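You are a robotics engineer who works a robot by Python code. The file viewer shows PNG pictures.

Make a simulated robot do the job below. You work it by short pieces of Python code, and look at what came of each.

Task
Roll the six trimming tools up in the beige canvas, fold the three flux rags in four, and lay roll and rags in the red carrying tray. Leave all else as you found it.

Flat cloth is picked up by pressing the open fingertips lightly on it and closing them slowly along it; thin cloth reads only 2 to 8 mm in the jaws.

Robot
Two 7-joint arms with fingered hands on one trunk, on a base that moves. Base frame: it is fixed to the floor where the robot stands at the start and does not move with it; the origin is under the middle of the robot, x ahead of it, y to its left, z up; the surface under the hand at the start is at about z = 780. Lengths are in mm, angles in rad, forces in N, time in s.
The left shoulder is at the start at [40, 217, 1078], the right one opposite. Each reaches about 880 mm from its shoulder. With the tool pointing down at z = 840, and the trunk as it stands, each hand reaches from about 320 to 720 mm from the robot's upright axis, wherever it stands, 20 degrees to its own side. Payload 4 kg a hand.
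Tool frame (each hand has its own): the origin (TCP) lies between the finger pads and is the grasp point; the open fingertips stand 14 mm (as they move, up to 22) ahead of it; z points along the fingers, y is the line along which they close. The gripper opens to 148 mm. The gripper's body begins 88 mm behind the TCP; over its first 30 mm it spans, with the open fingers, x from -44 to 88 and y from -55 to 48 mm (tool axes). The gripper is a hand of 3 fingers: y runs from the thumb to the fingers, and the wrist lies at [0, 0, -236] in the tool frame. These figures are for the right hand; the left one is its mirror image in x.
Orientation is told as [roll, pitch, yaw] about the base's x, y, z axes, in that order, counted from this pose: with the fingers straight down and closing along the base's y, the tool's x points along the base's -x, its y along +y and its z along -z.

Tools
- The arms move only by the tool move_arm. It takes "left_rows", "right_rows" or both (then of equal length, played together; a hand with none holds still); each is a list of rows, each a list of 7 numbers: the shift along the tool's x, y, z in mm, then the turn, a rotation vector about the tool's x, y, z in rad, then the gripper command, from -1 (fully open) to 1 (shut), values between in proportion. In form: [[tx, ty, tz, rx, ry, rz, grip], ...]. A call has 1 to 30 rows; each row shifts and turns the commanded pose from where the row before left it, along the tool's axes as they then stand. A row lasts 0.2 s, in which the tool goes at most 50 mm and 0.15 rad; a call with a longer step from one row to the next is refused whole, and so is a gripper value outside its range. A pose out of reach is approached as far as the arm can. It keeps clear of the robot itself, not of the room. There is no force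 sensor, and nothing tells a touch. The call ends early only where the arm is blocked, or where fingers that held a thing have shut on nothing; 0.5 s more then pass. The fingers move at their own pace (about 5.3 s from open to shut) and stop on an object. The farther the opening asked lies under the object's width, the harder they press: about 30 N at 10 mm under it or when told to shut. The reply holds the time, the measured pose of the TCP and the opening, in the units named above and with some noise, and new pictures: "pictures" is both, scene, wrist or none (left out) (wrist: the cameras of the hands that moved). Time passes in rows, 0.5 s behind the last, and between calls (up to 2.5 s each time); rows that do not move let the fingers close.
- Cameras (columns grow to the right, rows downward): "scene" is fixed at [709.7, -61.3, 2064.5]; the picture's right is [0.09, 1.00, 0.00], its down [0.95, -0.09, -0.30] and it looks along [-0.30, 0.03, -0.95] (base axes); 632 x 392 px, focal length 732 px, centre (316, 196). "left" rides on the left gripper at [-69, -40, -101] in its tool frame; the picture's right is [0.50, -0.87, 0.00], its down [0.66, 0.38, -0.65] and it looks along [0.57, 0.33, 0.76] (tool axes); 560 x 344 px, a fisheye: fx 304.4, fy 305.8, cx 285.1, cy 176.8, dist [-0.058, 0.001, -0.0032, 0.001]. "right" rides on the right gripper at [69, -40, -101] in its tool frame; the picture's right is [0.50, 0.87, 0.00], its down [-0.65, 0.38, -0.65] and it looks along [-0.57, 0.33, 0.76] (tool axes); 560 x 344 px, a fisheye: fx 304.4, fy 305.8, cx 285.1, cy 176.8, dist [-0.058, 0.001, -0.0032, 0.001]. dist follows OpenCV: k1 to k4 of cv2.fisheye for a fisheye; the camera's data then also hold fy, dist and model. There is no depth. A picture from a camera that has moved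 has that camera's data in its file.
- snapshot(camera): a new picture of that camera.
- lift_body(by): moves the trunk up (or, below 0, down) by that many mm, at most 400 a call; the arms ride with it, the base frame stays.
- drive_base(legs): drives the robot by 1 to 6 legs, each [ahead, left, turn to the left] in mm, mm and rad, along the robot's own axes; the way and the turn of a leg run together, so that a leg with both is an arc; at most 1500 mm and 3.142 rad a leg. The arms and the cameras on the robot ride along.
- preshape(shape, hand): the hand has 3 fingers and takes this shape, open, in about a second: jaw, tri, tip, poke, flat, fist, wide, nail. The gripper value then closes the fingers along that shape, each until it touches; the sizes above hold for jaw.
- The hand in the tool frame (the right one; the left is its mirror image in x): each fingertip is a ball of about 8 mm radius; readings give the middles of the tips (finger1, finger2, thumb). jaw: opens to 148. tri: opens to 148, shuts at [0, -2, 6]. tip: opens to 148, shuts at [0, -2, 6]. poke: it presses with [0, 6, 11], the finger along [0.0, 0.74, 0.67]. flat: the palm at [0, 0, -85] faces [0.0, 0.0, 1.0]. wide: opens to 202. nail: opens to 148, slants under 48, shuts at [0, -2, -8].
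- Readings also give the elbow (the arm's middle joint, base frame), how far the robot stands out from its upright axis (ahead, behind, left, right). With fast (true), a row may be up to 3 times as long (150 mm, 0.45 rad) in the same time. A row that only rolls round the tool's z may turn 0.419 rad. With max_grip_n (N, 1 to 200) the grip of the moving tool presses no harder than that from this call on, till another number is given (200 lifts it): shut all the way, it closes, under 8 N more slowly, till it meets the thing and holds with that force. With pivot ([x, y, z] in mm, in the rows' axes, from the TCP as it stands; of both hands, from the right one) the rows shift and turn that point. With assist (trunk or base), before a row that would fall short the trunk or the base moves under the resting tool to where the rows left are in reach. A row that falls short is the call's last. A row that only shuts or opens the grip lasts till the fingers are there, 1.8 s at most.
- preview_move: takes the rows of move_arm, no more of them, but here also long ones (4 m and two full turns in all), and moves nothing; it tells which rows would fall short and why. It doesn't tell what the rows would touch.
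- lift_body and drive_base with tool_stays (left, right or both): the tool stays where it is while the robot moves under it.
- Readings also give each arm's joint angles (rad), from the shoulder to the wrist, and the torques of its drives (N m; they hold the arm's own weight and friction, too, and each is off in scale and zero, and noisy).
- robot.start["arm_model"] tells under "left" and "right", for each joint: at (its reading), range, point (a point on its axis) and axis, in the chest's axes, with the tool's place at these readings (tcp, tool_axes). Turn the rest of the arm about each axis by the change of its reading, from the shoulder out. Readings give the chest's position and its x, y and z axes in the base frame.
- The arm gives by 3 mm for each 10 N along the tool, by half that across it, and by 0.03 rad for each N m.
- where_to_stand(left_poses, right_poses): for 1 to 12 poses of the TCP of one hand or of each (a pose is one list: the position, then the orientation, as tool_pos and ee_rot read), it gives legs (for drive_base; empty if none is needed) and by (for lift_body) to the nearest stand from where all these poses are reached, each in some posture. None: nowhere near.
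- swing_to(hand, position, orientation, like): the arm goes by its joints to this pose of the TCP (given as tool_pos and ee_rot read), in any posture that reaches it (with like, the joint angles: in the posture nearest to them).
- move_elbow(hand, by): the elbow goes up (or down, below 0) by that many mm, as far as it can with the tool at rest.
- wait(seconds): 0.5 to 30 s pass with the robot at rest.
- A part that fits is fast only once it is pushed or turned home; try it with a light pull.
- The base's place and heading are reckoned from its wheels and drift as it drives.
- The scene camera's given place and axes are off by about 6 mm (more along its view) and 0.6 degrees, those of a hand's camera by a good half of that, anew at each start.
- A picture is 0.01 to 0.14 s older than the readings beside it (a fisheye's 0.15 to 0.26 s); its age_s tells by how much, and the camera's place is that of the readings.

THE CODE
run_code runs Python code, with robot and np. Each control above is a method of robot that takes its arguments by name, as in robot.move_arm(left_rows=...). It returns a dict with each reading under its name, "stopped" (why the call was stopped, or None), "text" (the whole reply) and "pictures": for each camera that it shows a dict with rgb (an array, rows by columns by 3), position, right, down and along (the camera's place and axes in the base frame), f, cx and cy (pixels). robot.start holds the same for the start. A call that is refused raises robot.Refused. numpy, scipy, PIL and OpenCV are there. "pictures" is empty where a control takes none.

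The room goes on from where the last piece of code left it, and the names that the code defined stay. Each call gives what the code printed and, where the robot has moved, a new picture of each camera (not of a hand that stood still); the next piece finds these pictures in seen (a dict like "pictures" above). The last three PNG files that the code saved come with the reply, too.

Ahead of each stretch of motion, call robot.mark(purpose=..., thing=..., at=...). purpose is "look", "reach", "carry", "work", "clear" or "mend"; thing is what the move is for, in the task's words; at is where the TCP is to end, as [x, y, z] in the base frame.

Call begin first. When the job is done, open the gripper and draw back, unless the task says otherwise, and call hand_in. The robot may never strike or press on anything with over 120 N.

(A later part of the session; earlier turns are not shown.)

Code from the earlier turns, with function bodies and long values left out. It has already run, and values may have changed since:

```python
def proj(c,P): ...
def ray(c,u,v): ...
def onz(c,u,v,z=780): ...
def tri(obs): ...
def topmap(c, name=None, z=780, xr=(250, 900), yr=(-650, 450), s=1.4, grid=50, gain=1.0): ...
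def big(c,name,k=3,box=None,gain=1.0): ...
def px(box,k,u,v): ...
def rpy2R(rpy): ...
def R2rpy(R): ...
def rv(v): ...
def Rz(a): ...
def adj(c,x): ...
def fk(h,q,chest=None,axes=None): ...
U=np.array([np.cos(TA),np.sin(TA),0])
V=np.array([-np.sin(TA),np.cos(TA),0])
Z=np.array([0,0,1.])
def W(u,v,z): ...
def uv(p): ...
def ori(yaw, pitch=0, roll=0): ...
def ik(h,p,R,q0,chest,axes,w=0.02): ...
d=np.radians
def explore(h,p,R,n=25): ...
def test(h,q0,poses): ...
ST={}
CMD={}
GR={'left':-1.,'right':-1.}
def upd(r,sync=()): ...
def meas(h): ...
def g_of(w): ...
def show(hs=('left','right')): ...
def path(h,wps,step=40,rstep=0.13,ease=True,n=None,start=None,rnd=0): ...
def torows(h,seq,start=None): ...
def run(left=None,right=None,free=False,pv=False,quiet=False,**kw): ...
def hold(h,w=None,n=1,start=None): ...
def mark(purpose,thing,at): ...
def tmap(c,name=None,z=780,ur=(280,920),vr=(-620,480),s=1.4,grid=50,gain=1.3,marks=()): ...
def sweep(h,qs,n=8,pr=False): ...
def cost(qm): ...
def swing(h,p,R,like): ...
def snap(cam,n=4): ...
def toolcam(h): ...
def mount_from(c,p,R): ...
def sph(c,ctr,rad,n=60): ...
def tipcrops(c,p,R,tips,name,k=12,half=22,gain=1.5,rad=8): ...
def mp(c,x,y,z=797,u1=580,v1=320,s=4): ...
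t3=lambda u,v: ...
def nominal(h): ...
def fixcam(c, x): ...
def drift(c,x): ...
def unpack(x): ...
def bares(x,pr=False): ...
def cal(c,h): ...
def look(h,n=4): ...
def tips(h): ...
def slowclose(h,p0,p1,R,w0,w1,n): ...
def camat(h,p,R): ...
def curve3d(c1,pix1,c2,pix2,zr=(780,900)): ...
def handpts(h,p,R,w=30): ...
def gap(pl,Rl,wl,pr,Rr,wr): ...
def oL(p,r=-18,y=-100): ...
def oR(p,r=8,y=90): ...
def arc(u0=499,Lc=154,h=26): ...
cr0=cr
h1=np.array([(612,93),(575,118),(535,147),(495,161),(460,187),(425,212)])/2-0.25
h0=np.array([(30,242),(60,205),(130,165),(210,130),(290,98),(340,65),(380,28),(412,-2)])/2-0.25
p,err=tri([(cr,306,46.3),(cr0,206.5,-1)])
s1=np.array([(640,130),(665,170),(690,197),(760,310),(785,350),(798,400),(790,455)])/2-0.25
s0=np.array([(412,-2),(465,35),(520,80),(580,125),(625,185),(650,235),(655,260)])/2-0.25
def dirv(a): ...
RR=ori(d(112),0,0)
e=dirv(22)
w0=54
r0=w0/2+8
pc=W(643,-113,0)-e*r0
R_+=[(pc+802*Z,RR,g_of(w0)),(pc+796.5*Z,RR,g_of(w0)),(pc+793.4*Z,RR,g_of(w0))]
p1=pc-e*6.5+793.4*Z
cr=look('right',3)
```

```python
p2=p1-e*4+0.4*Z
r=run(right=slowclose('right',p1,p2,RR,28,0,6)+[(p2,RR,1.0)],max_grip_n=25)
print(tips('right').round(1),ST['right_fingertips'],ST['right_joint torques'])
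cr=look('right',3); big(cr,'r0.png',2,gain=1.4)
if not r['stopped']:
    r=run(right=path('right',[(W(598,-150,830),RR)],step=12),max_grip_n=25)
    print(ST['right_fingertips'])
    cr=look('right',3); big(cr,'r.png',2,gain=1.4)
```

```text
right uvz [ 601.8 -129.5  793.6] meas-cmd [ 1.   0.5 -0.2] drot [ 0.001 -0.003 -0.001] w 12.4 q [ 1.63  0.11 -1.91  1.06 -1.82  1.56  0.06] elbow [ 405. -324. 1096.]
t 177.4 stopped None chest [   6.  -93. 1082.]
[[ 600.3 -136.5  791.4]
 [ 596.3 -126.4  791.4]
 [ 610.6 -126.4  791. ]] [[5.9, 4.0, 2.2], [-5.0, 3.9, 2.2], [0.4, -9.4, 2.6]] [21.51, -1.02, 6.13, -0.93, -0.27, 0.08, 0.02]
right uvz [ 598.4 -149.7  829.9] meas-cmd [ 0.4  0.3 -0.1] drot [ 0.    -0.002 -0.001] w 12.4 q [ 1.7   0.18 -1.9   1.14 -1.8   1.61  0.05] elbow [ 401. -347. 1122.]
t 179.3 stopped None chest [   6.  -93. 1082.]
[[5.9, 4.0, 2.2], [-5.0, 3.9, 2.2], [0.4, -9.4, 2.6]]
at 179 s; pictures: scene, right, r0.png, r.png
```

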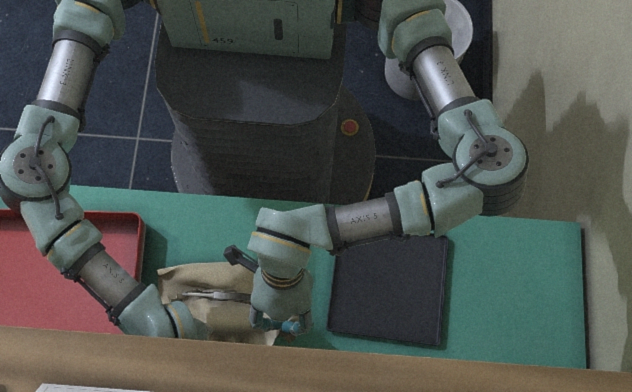

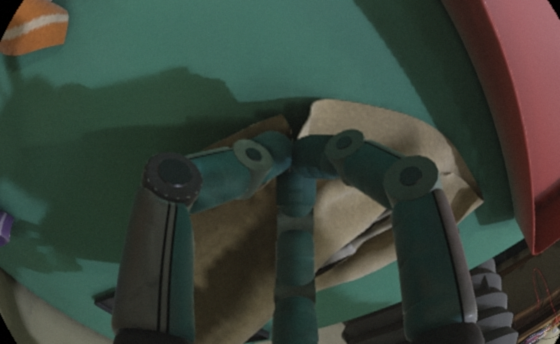

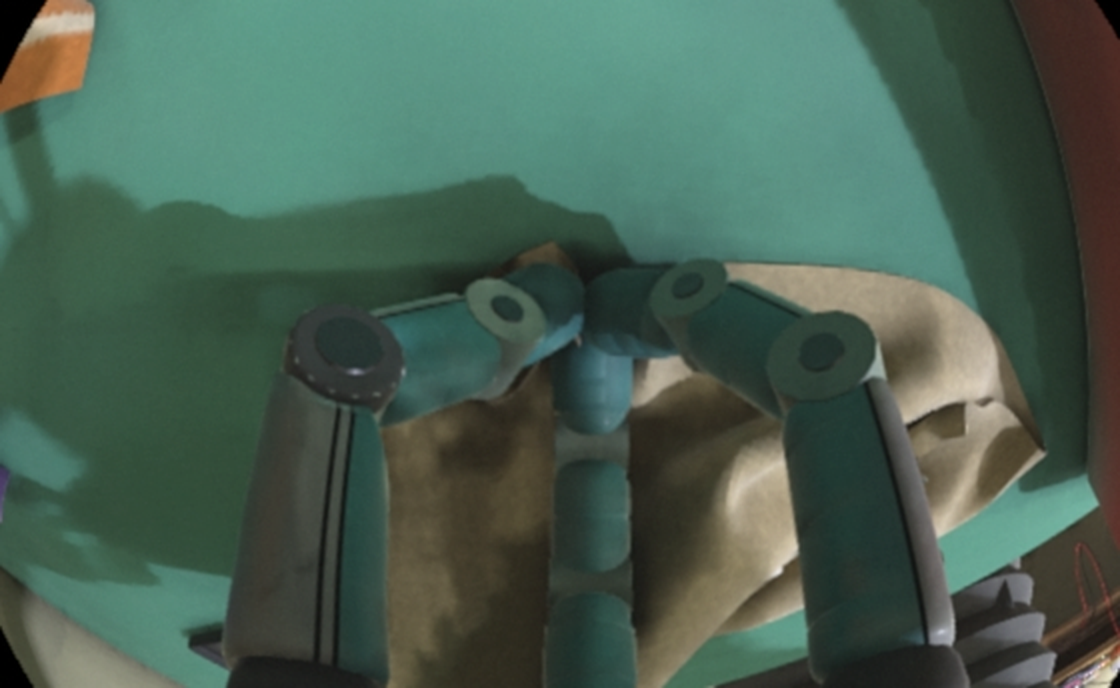

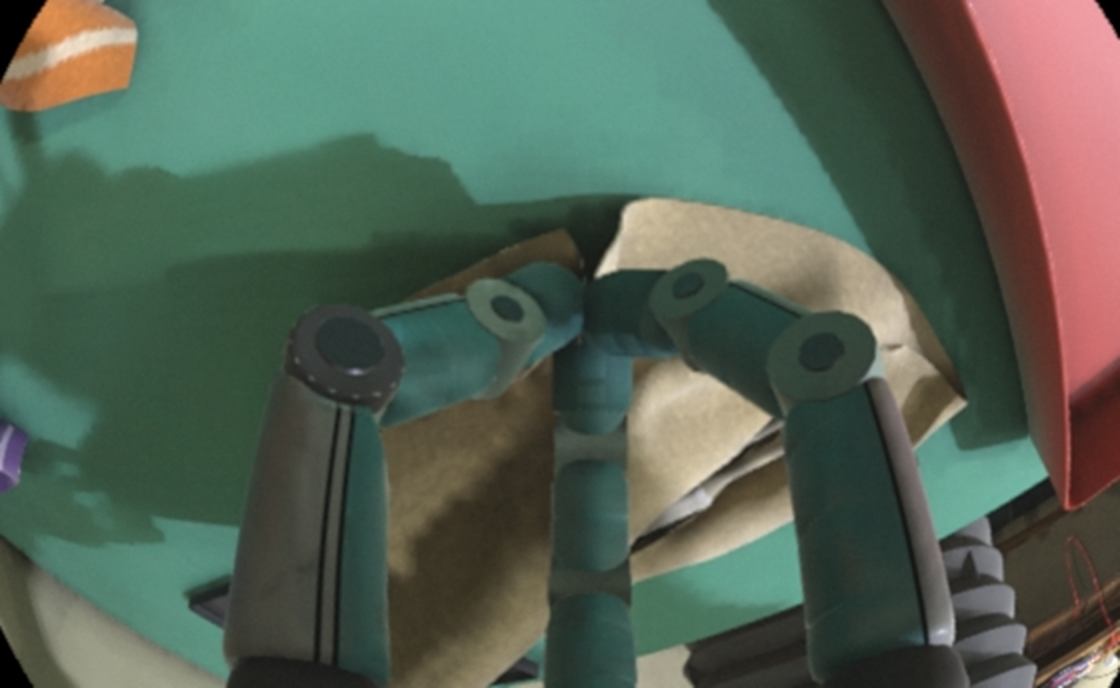

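```python
AL=arc(499,152,24)[2:]; AR=arc(499,142,16)[2:]
pit=[16,12,6,1,-3,-4]
def pin(u,v,z,R): return (W(u,v,z)-R@np.array([0,0,9.]),R)
wr=[pin(585,-180,875,ori(d(112),d(8),d(2)))]+[pin(u,-200,z,ori(d(112),d(p),d(3))) for (u,z),p in zip(AR,pit)]
wl=[pin(u,10,z,ori(d(-90),d(p),0)) for (u,z),p in zip(AL,pit)]
R1=path('right',wr[:2],n=6,rnd=0.5,step=25,ease=False); L1=path('left',wl[:1],n=6)
R2=path('right',wr[2:],n=13,rnd=0.4,step=25,start=R1[-1],rstep=0.3); L2=path('left',wl[1:],n=13,rnd=0.4,step=25,start=L1[-1],rstep=0.3)
print([gap(a[0],a[1],10,b[0],b[1],10)[0] for a,b in zip(L1+L2,R1+R2)])
mark('work','roll the canvas round the tools',wr[-1][0])
r=run(left=L1+L2,right=R1+R2)
print(ST['left_fingertips'],ST['right_fingertips'])
cl=look('left',3); cr=look('right',3); cs=look('scene',3)
big(cl,'l.png',2); big(cr,'r.png',2,gain=1.3); tmap(cs,'s.png',z=795,ur=(300,600),vr=(-300,120),s=3,gain=1.5)
```

```text
[np.float64(69.1), np.float64(79.8), np.float64(83.2), np.float64(82.8), np.float64(84.0), np.float64(86.5), np.float64(86.6), np.float64(86.8), np.float64(87.1), np.float64(87.4), np.float64(87.7), np.float64(88.0), np.float64(88.2), np.float64(88.5), np.float64(88.6), np.float64(88.8), np.float64(88.9), np.float64(88.9), np.float64(89.0)]
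left uvz [374.4   9.7 832.6] meas-cmd [ 1.6 -0.3 -0.2] drot [ 0.002  0.002 -0.002] w 11.3 q [ 1.79  0.52 -1.9   2.16  2.13 -1.53  2.04] elbow [ 367.  278. 1146.]
right uvz [ 376.1 -200.6  823.9] meas-cmd [ 1.2 -0.1 -0.6] drot [ 0.002  0.    -0.004] w 12.4 q [ 1.73  0.57 -1.85  2.17 -1.95  1.53  0.73] elbow [ 359. -483. 1125.]
t 184.4 stopped None chest [   5.  -94. 1082.]
[[-6.2, 1.0, 1.8], [8.3, 3.9, 2.4], [0.2, -8.0, 3.6]] [[5.9, 4.0, 2.2], [-5.0, 3.9, 2.2], [0.4, -9.4, 2.6]]
at 184 s; pictures: scene, right, left, l.png, r.png, s.png
```

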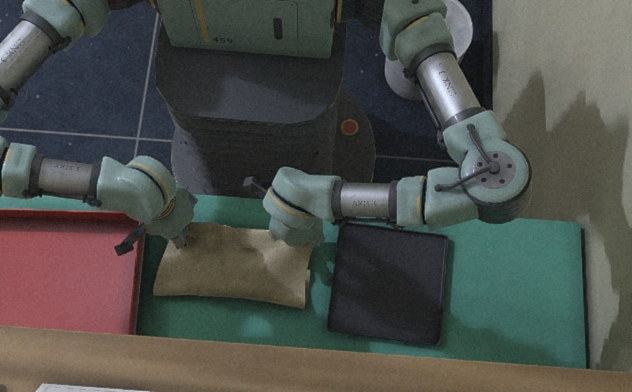

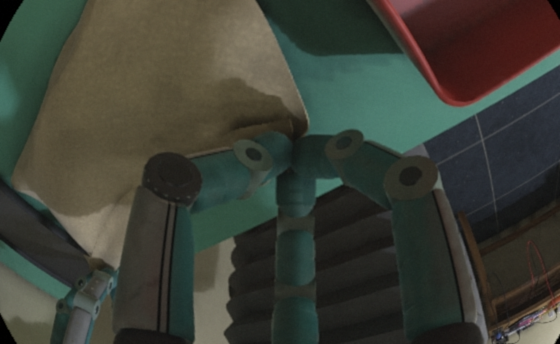

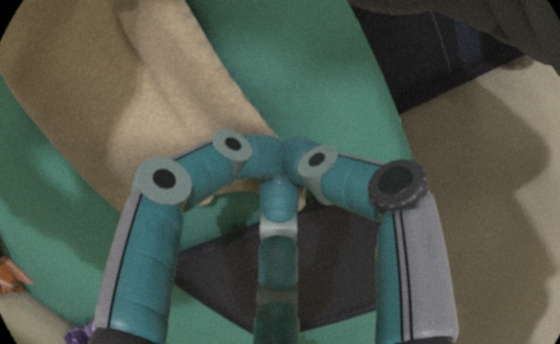

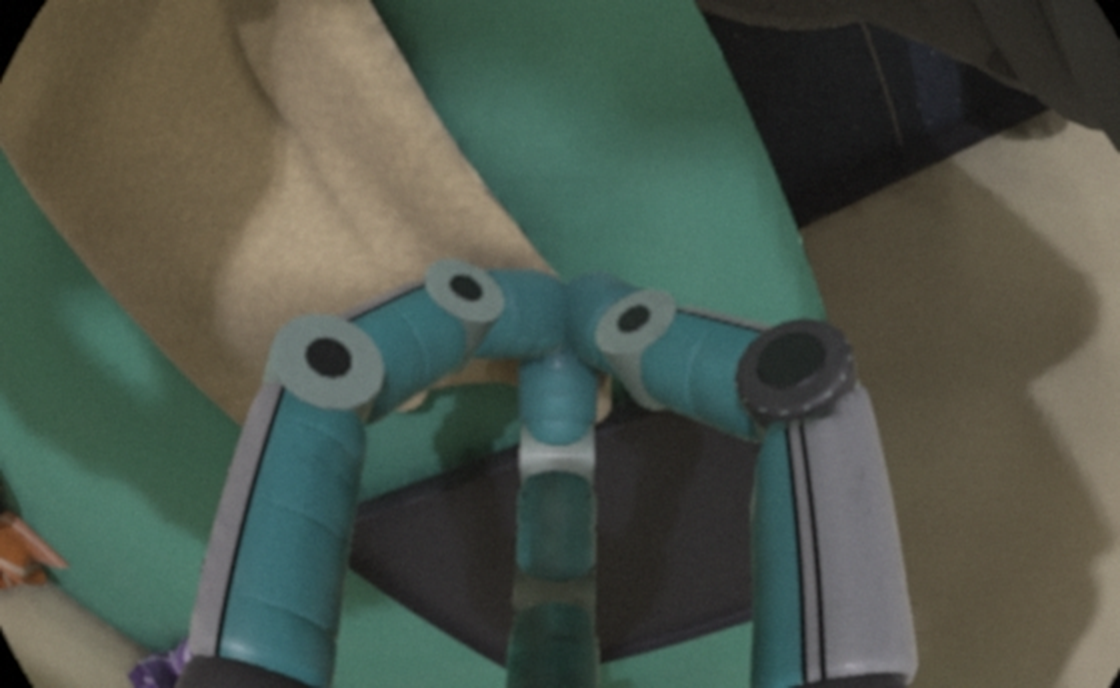

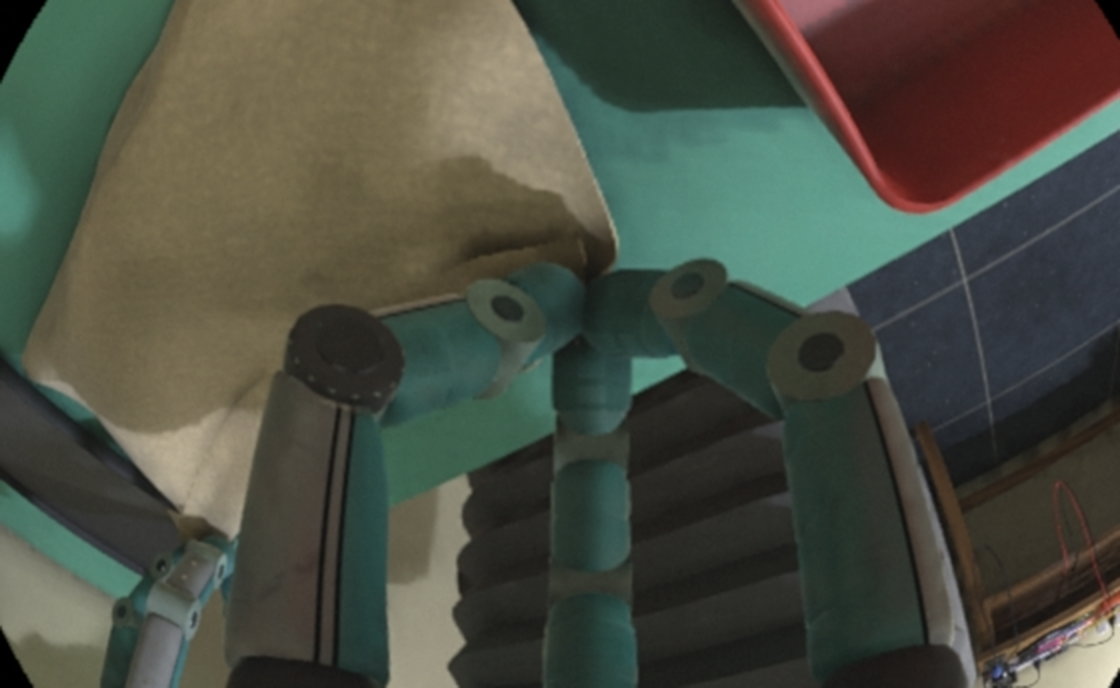

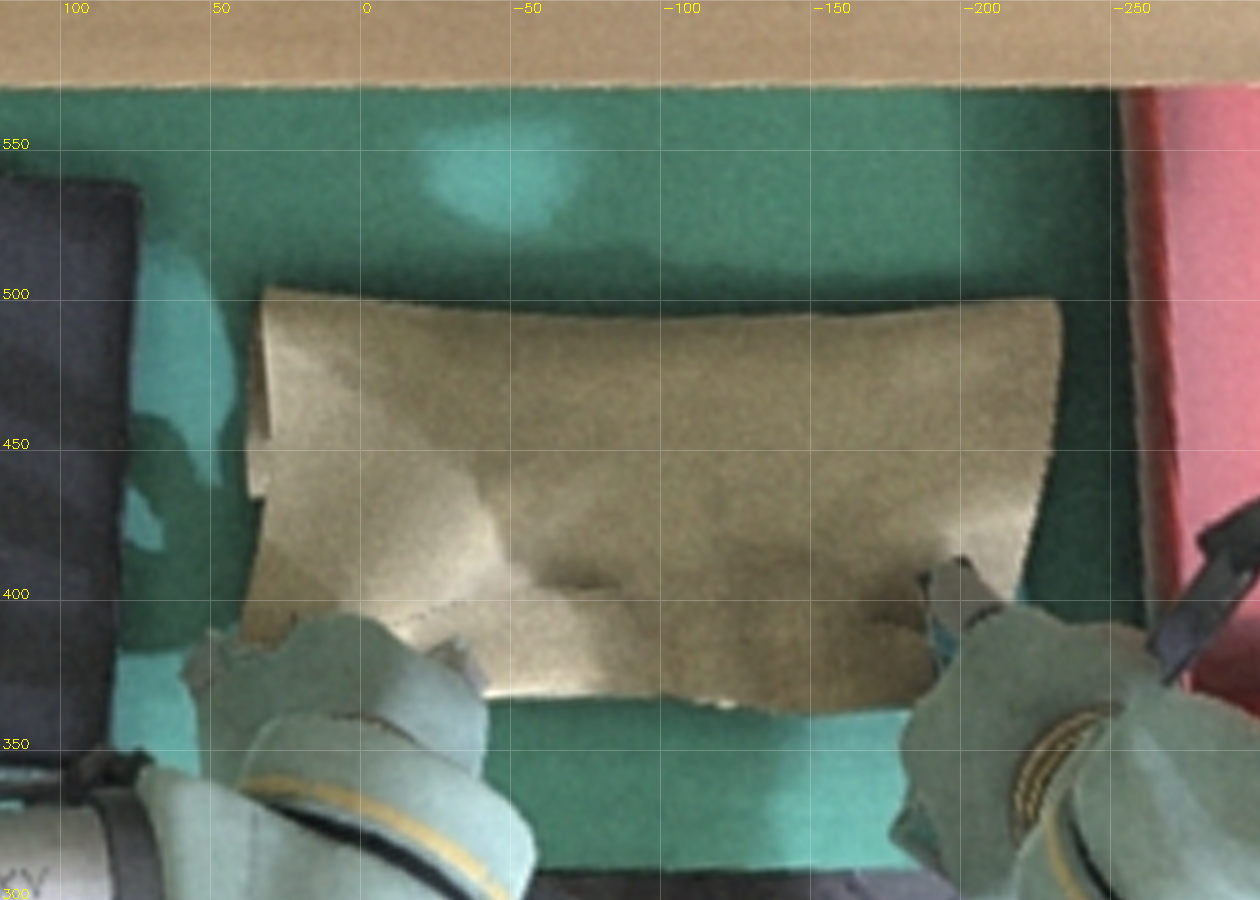

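```python
Rl=CMD['left'][1]; Rr=CMD['right'][1]
mark('clear','hem of the canvas',W(372,-200,818))
L=[(W(371,10,826),Rl,1.0)]+path('left',[(W(368,10,820),Rl,36)],n=1,start=(W(371,10,826),Rl,1.0))
R_=[(W(372,-200,820),Rr,1.0),(W(369,-200,818),Rr,g_of(36))]
L+=hold('left',36,4,start=L[-1]); R_+=hold('right',36,4,start=R_[-1])
r=run(left=L,right=R_,quiet=True)
RG_=ori(d(90),0,0); pg=W(462,-78,850)
mark('reach','canvas roll',pg)
L=path('left',[(W(368,25,855),Rl,50),(W(480,140,900),ori(d(-80),0,0),60)],n=11,rnd=0.6)
R_=path('right',[(W(369,-197,852),Rr,96),(W(420,-135,870),ori(d(98),0,0),96),(pg,RG_,96)],n=11,rnd=0.6)
print([gap(a[0],a[1],50,b[0],b[1],90)[0] for a,b in zip(L,R_)])
r=run(left=L,right=R_)
cl=look('left',3); cr=look('right',3); cs=look('scene',3)
big(cr,'r.png',2,gain=1.3); tmap(cs,'s.png',z=790,ur=(300,600),vr=(-300,120),s=3,gain=1.5)
```

```text
[np.float64(91.5), np.float64(95.9), np.float64(96.1), np.float64(93.4), np.float64(90.1), np.float64(86.9), np.float64(84.5), np.float64(82.8), np.float64(80.6), np.float64(79.2), np.float64(78.9)]
left uvz [481.2 140.  899.5] meas-cmd [ 1.2 -0.  -0.5] drot [-0.002  0.003 -0.004] w 59.9 q [ 1.91  0.78 -1.88  1.86  2.31 -1.73  1.72] elbow [ 307.  359. 1168.]
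right uvz [463.6 -77.4 849.5] meas-cmd [ 1.6  0.6 -0.5] drot [ 0.002 -0.    -0.001] w 95.2 q [ 1.74  0.18 -1.78  1.68 -1.92  1.64  0.97] elbow [ 399. -347. 1138.]
t 189.2 stopped None chest [   5.  -92. 1083.]
at 189 s; pictures: scene, right, left, r.png, s.png
```

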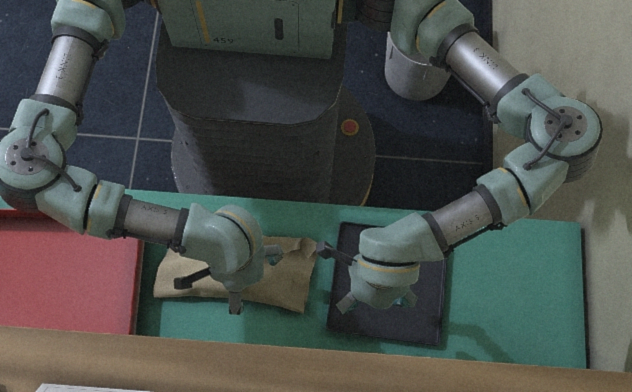

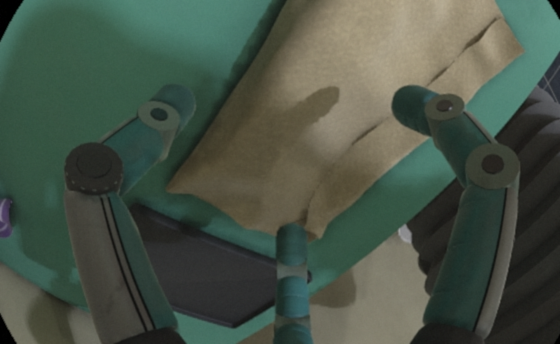

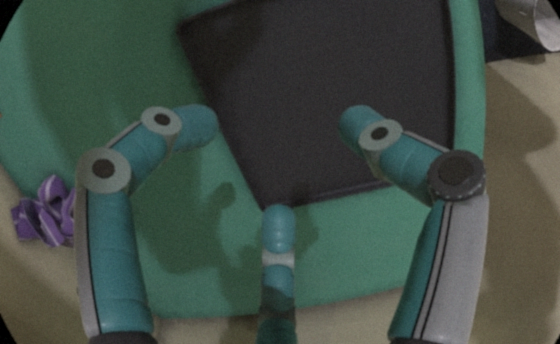

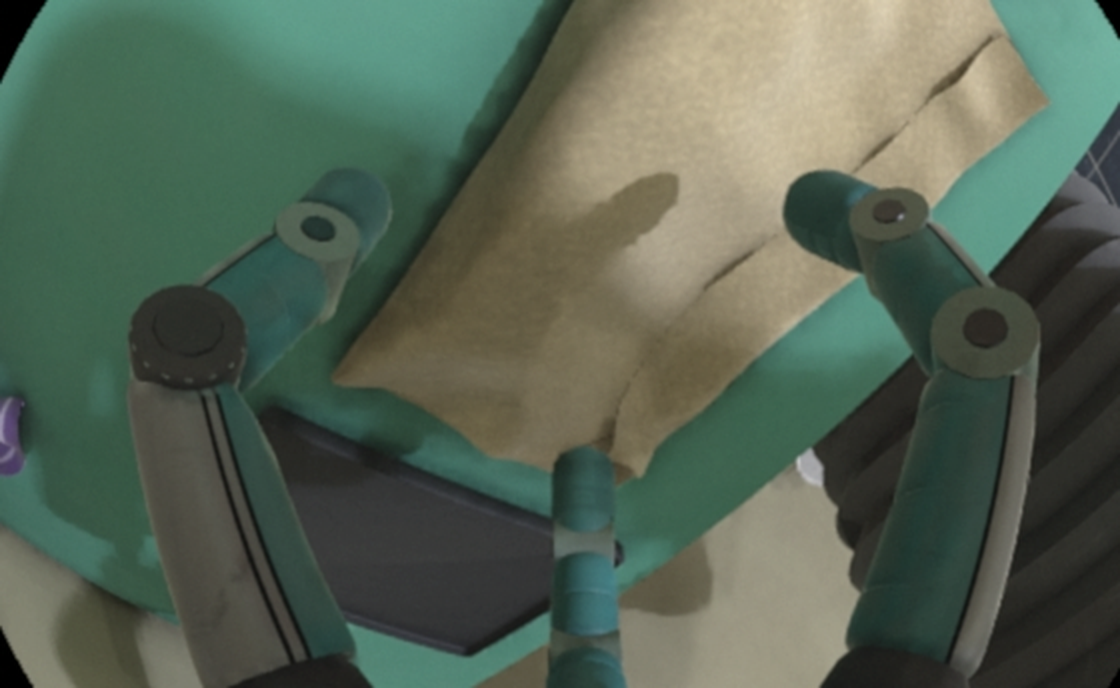

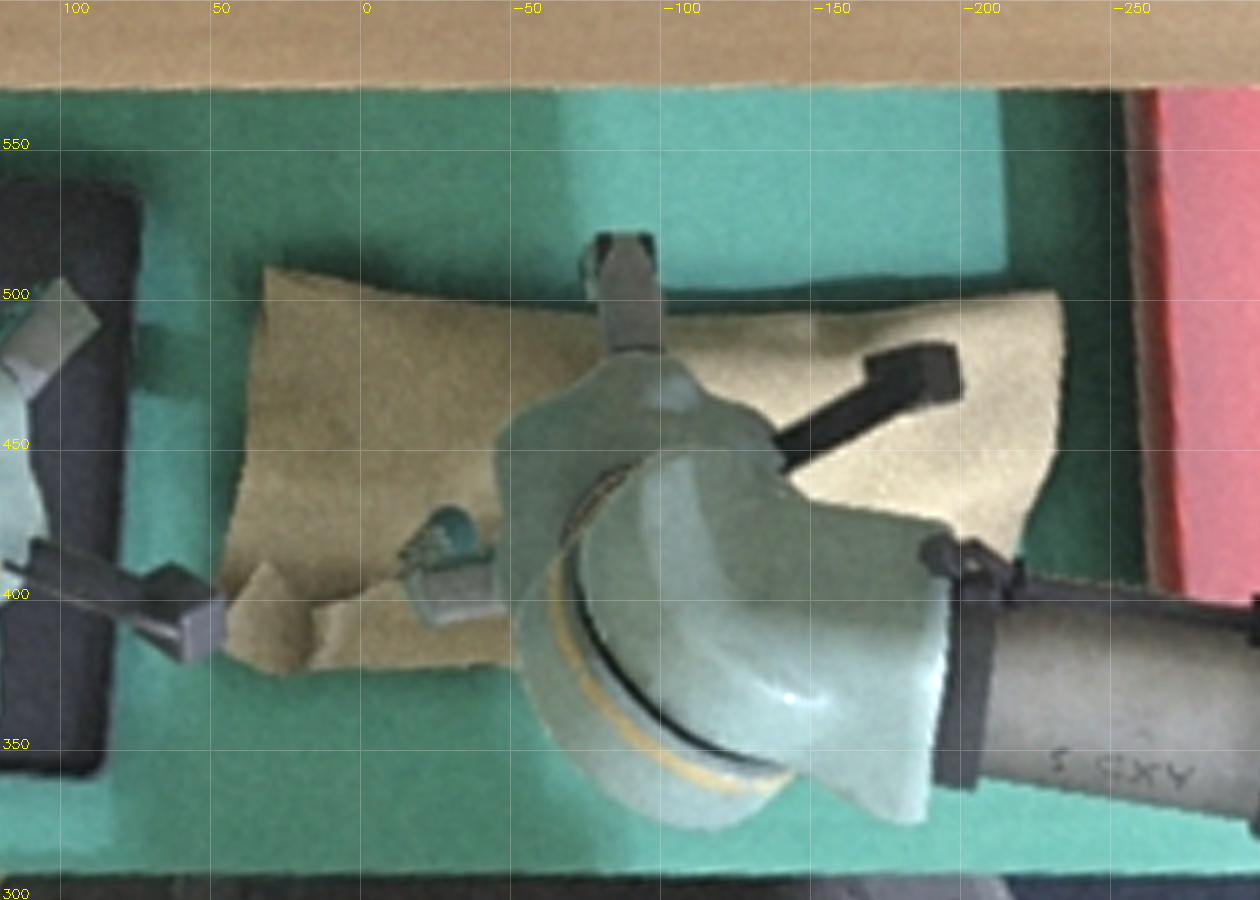

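```python
pg=W(463,-77,799.5)
mark('reach','canvas roll',pg)
R_=path('right',[(W(462,-77,812),RG_,106),(pg,RG_,106)],step=13)
r=run(right=R_)
print(tips('right').round(1),ST['right_fingertips'],ST['right_joint torques'])
cr=look('right',3); big(cr,'r0.png',2,gain=1.3)
if abs(uv(meas('right')[0]-pg)[2])<2.5:
    r=run(right=slowclose('right',pg,pg,RG_,106,56,10),max_grip_n=10)
    print(tips('right').round(1),ST['right_fingertips'],ST['right_joint torques'])
    cr=look('right',3); big(cr,'r.png',2,gain=1.3)
```

```text
right uvz [463.8 -77.2 800.3] meas-cmd [ 0.8 -0.2  0.8] drot [ 0.002  0.002 -0.001] w 104.9 q [ 1.65  0.17 -1.83  1.66 -1.98  1.58  1.01] elbow [ 403. -345. 1105.]
t 190.7 stopped None chest [   5.  -92. 1083.]
[[ 432.1 -130.1  795.1]
 [ 432.8  -24.6  794.6]
 [ 524.8  -77.   794.3]] [[52.9, 31.7, 5.2], [-52.6, 31.1, 5.9], [-0.2, -61.0, 5.9]] [18.61, -1.3, 7.48, -0.93, -0.47, -0.05, -0.07]
right uvz [465.5 -77.8 804.5] meas-cmd [ 2.5 -0.8  5. ] drot [ 0.     0.    -0.001] w 55.6 q [ 1.66  0.17 -1.82  1.66 -1.98  1.58  1.  ] elbow [ 403. -345. 1108.]
t 195.2 stopped None chest [   4.  -93. 1083.]
[[ 450.7 -103.6  802. ]
 [ 445.   -54.7  800.8]
 [ 504.3  -77.6  798.6]] [[25.8, 14.7, 2.5], [-23.1, 20.5, 3.7], [-0.3, -38.8, 5.9]] [14.59, -1.63, 4.71, -0.09, 0.19, -0.3, 0.07]
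at 195 s; pictures: scene, right, r0.png, r.png
```

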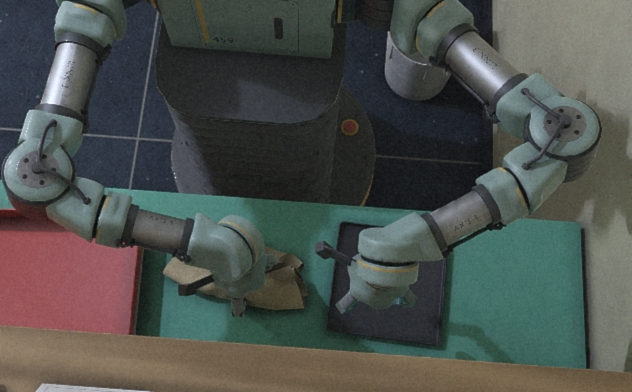

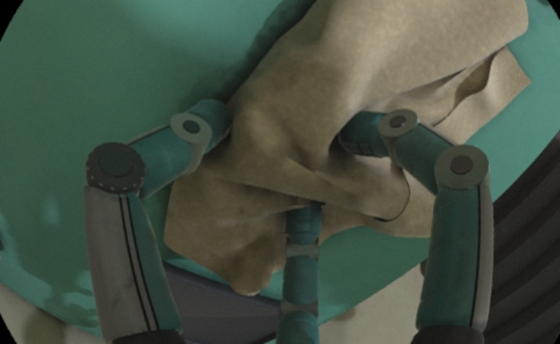

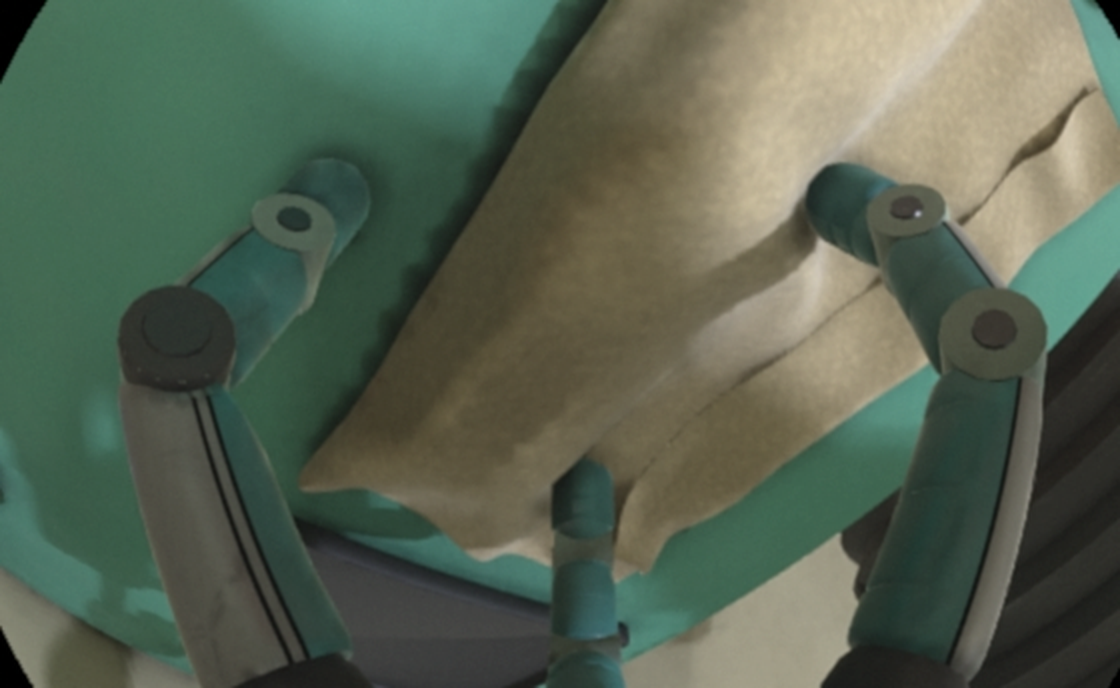

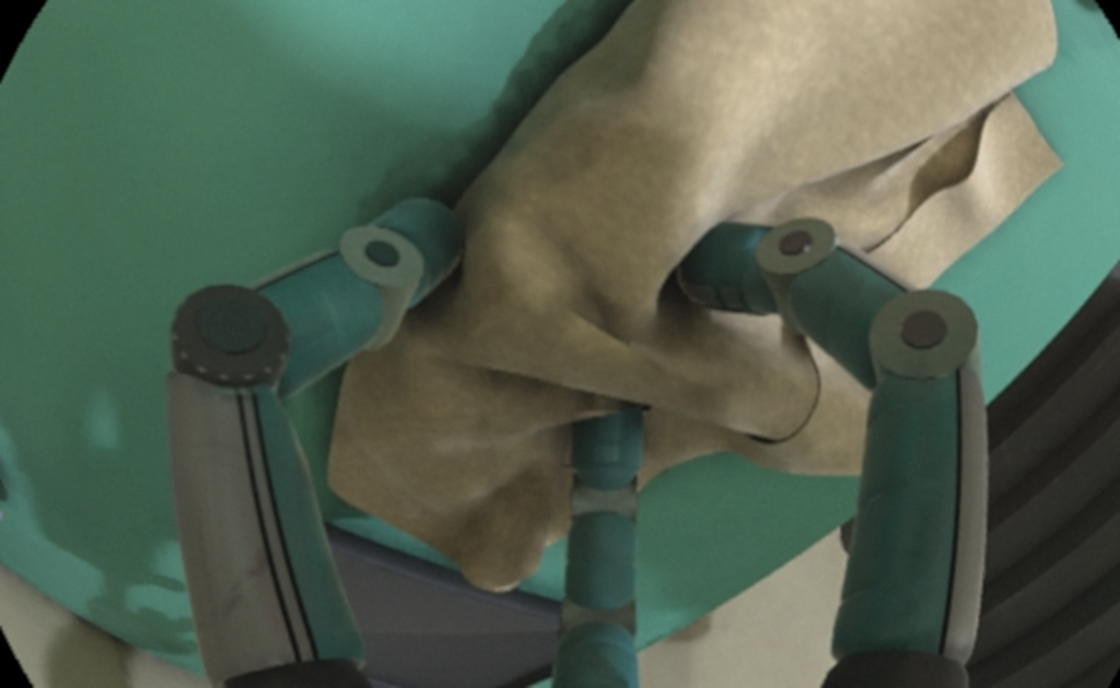

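```python
mark('mend','canvas roll',pg)
pg2=pg-0.7*Z
r=run(right=slowclose('right',pg,pg2,RG_,56,106,10),max_grip_n=20)
print(tips('right').round(1),ST['right_fingertips'],ST['right_joint torques'])
cr=look('right',3); big(cr,'r0.png',2,gain=1.3)
cs=look('scene',3); tmap(cs,'s.png',z=790,ur=(300,600),vr=(-300,120),s=3,gain=1.5)
```

```text
right uvz [464.5 -77.3 799. ] meas-cmd [ 1.5 -0.3  0.2] drot [ 0.002 -0.    -0.001] w 104.6 q [ 1.65  0.17 -1.83  1.66 -1.98  1.57  1.01] elbow [ 403. -345. 1104.]
t 199.0 stopped None chest [   5.  -92. 1083.]
[[ 434.2 -129.3  792.8]
 [ 434.7  -25.5  792.9]
 [ 525.4  -76.7  793.6]] [[52.1, 30.3, 6.1], [-51.7, 29.9, 6.2], [-0.6, -60.9, 5.4]] [19.41, -1.14, 7.84, -0.42, -0.11, 0.17, -0.02]
at 199 s; pictures: scene, right, r0.png, s.png
```

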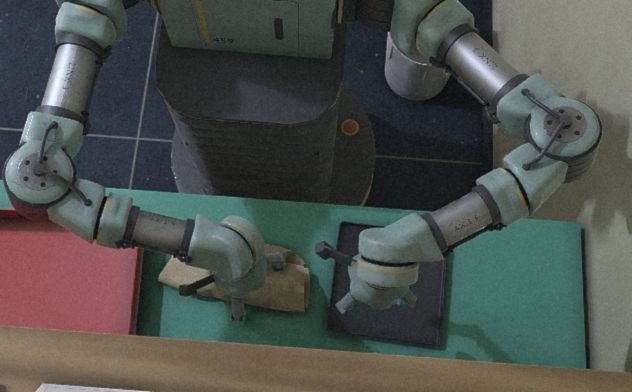

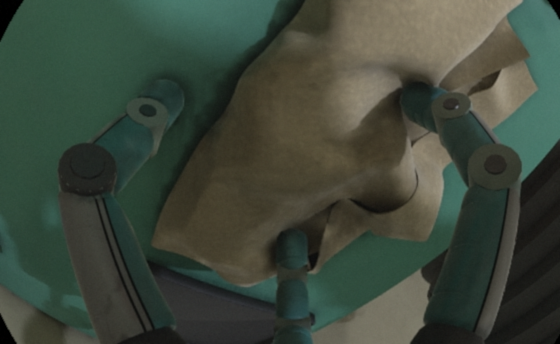

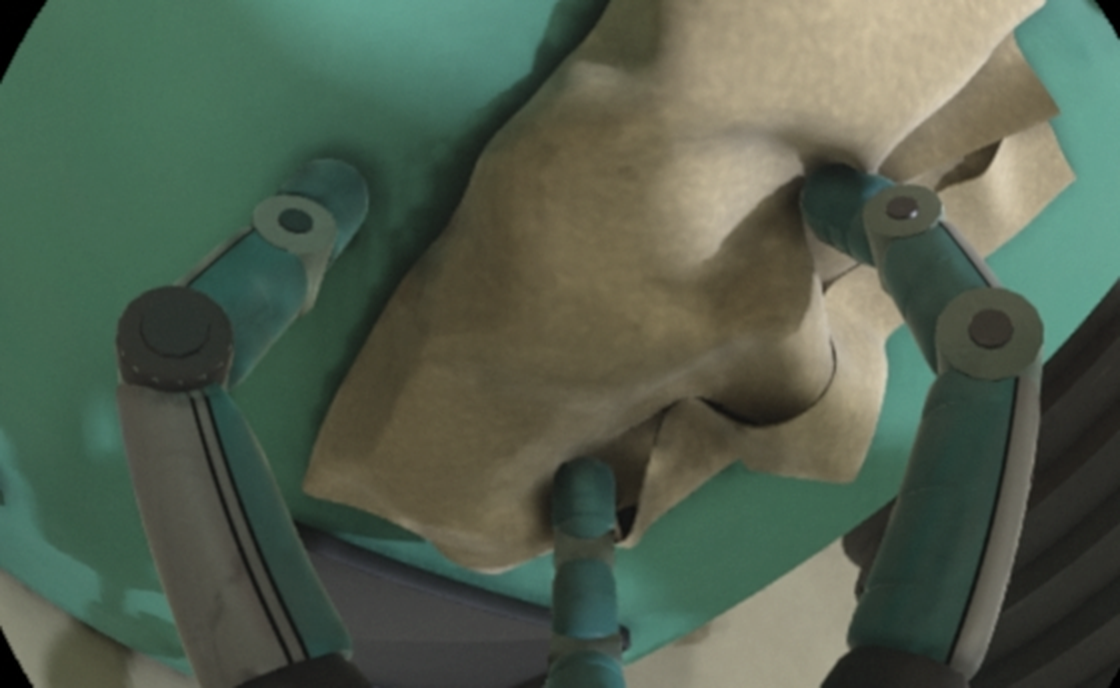

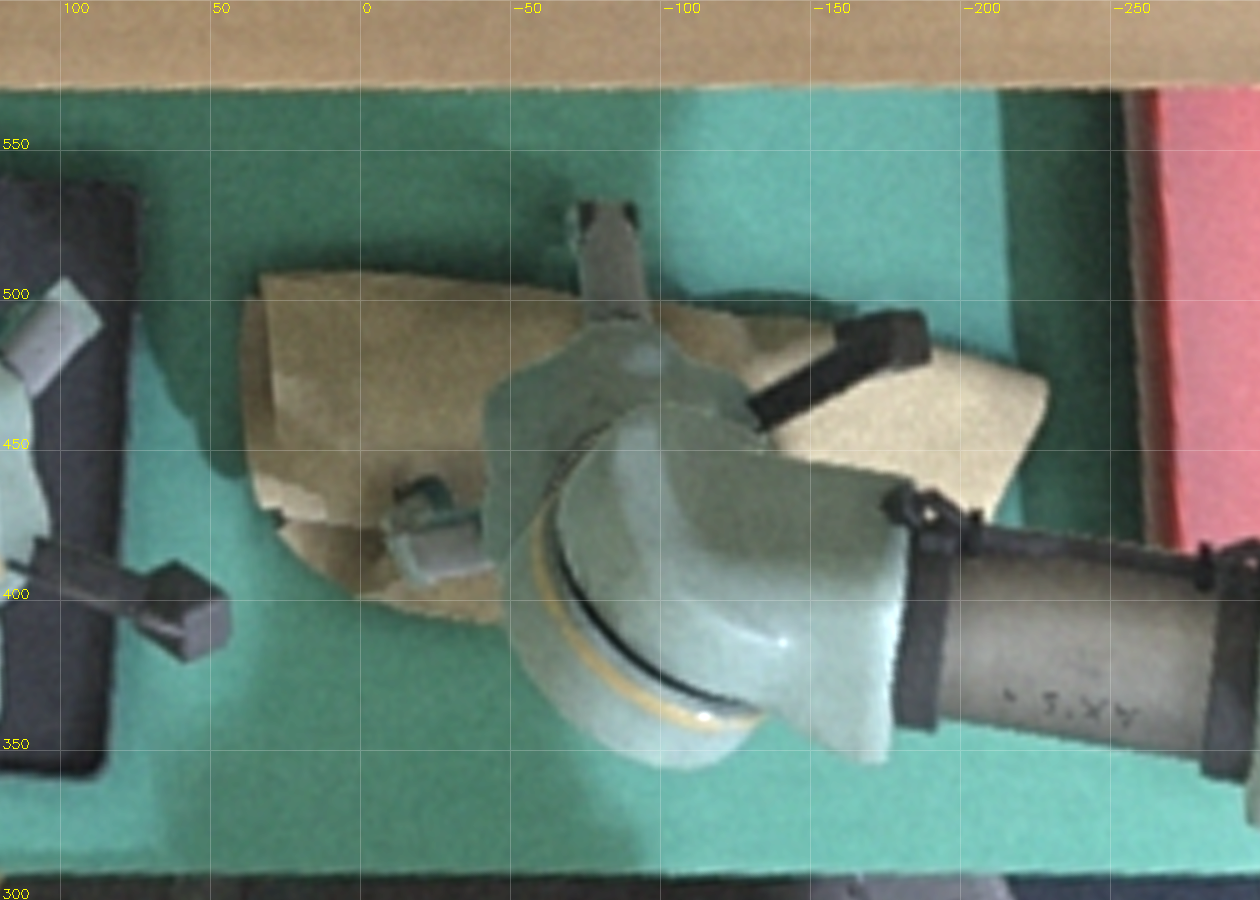

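```python
RG2=ori(d(148),0,0)
mark('mend','canvas roll',W(470,-75,868))
R_=path('right',[(W(463,-77,838),RG_,106),(W(470,-75,868),RG2,80)],step=16,rstep=0.14,rnd=0.3)
r=run(right=R_)
cr_a=cr
cr=look('right',3); big(cr,'r.png',2,gain=1.3)
cs=look('scene',3); tmap(cs,'s.png',z=790,ur=(300,600),vr=(-300,120),s=3,gain=1.5)
tmap(cr,'m.png',z=790,ur=(300,600),vr=(-300,120),s=3,gain=1.5)
```

```text
right uvz [471.5 -75.6 867.9] meas-cmd [ 1.5 -0.6 -0.1] drot [-0.005  0.005 -0.002] w 80.1 q [ 1.82  0.15 -1.85  1.63 -1.8   1.59 -0.07] elbow [ 395. -339. 1167.]
t 201.6 stopped None chest [   5.  -92. 1083.]
at 202 s; pictures: scene, right, r.png, s.png, m.png
```

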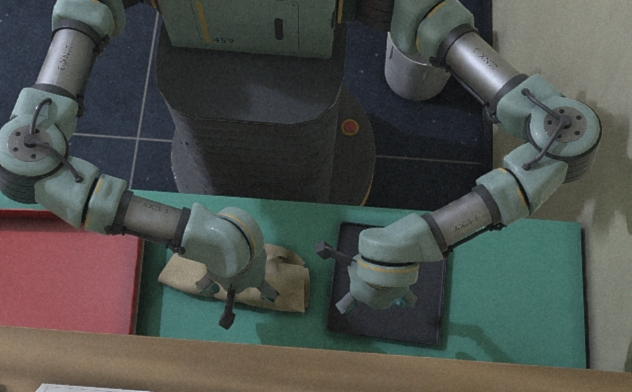

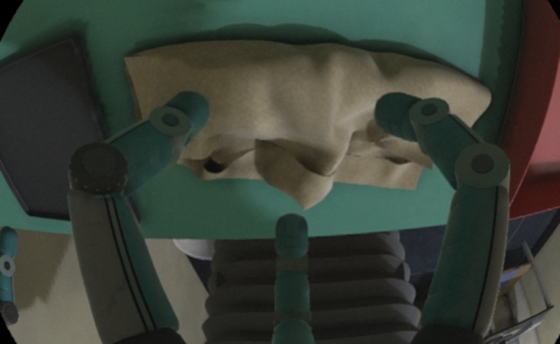

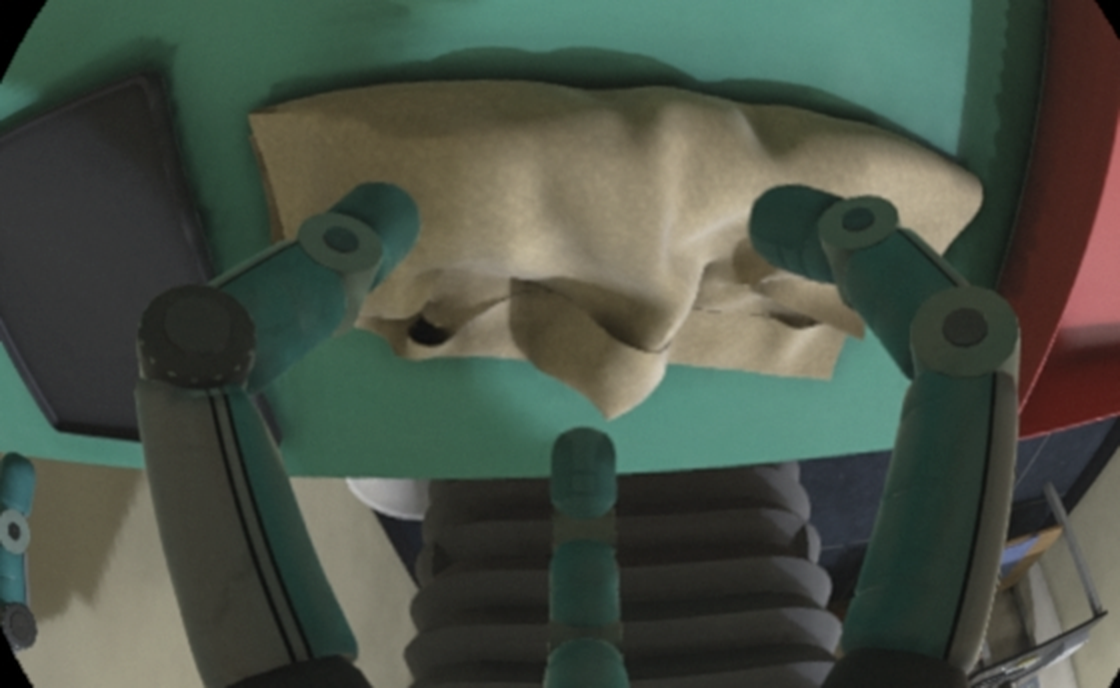

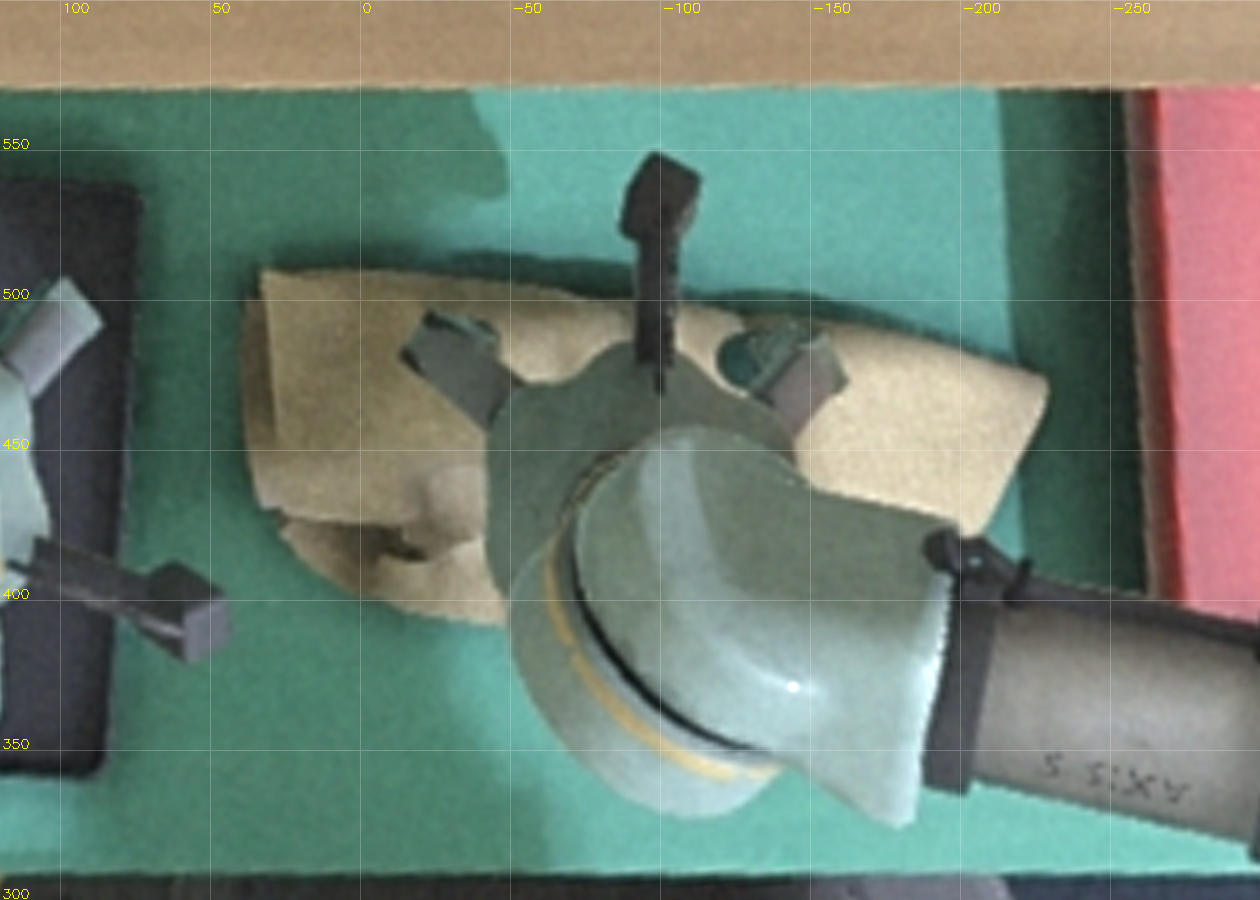

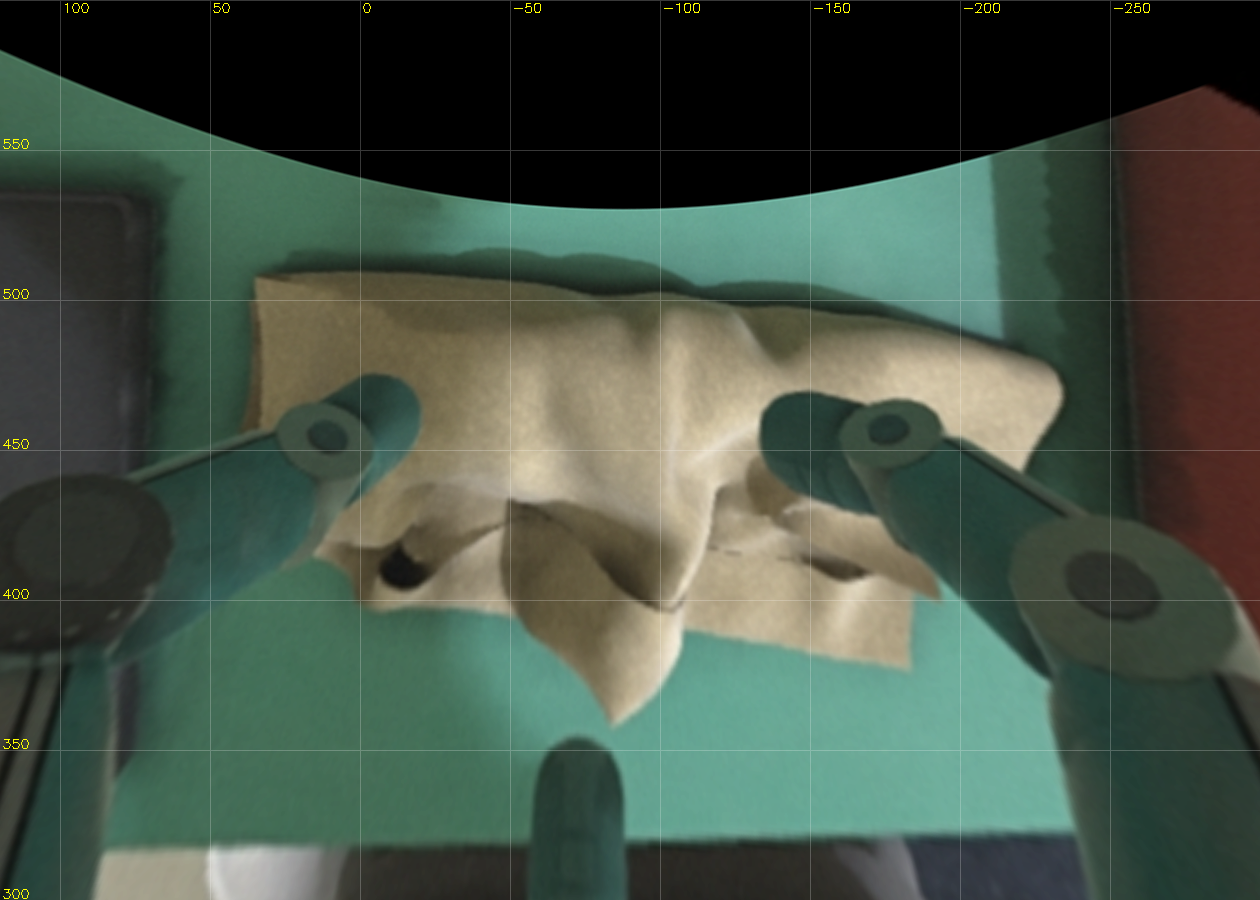

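```python
RG2=ori(d(145),0,0); pg=W(490,-73,797.5)
mark('reach','canvas roll',pg)
R_=path('right',[(W(490,-73,830),RG2,86),(pg,RG2,86)],step=14,rnd=0.5)
r=run(right=R_)
print(tips('right').round(1),ST['right_fingertips'],ST['right_joint torques'])
cr=look('right',3); big(cr,'r0.png',2,gain=1.3)
if abs(uv(meas('right')[0]-pg)[2])<3.5:
    r=run(right=slowclose('right',pg,pg,RG2,86,52,7),max_grip_n=14)
    print(tips('right').round(1),ST['right_fingertips'],ST['right_joint torques'])
    cr=look('right',3); big(cr,'r.png',2,gain=1.3)
```

```text
right uvz [491.  -73.3 797.6] meas-cmd [ 1.  -0.3  0.1] drot [-0.004 -0.001 -0.004] w 85.5 q [ 1.69  0.12 -1.91  1.54 -1.87  1.49 -0.02] elbow [ 403. -328. 1118.]
t 203.6 stopped None chest [   5.  -92. 1083.]
[[ 512.2 -119.8  791.4]
 [ 439.4  -69.5  790.6]
 [ 520.   -32.9  791.5]] [[44.1, 25.8, 6.4], [-44.4, 26.7, 6.9], [0.4, -49.7, 6.0]] [20.26, -0.36, 7.22, -0.86, -0.53, -0.13, 0.04]
right uvz [491.2 -73.4 798.1] meas-cmd [ 1.2 -0.4  0.6] drot [-0.     0.003 -0.004] w 54.5 q [ 1.69  0.12 -1.9   1.53 -1.87  1.5  -0.03] elbow [ 403. -328. 1118.]
t 206.8 stopped None chest [   5.  -92. 1083.]
[[508.9 -94.8 794.7]
 [444.1 -69.2 792.2]
 [506.8 -51.6 793.7]] [[26.8, 7.2, 3.4], [-40.9, 23.7, 6.0], [0.2, -26.9, 4.3]] [18.85, -0.54, 6.77, -0.99, -0.55, -0.13, 0.07]
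at 207 s; pictures: scene, right, r0.png, r.png
```

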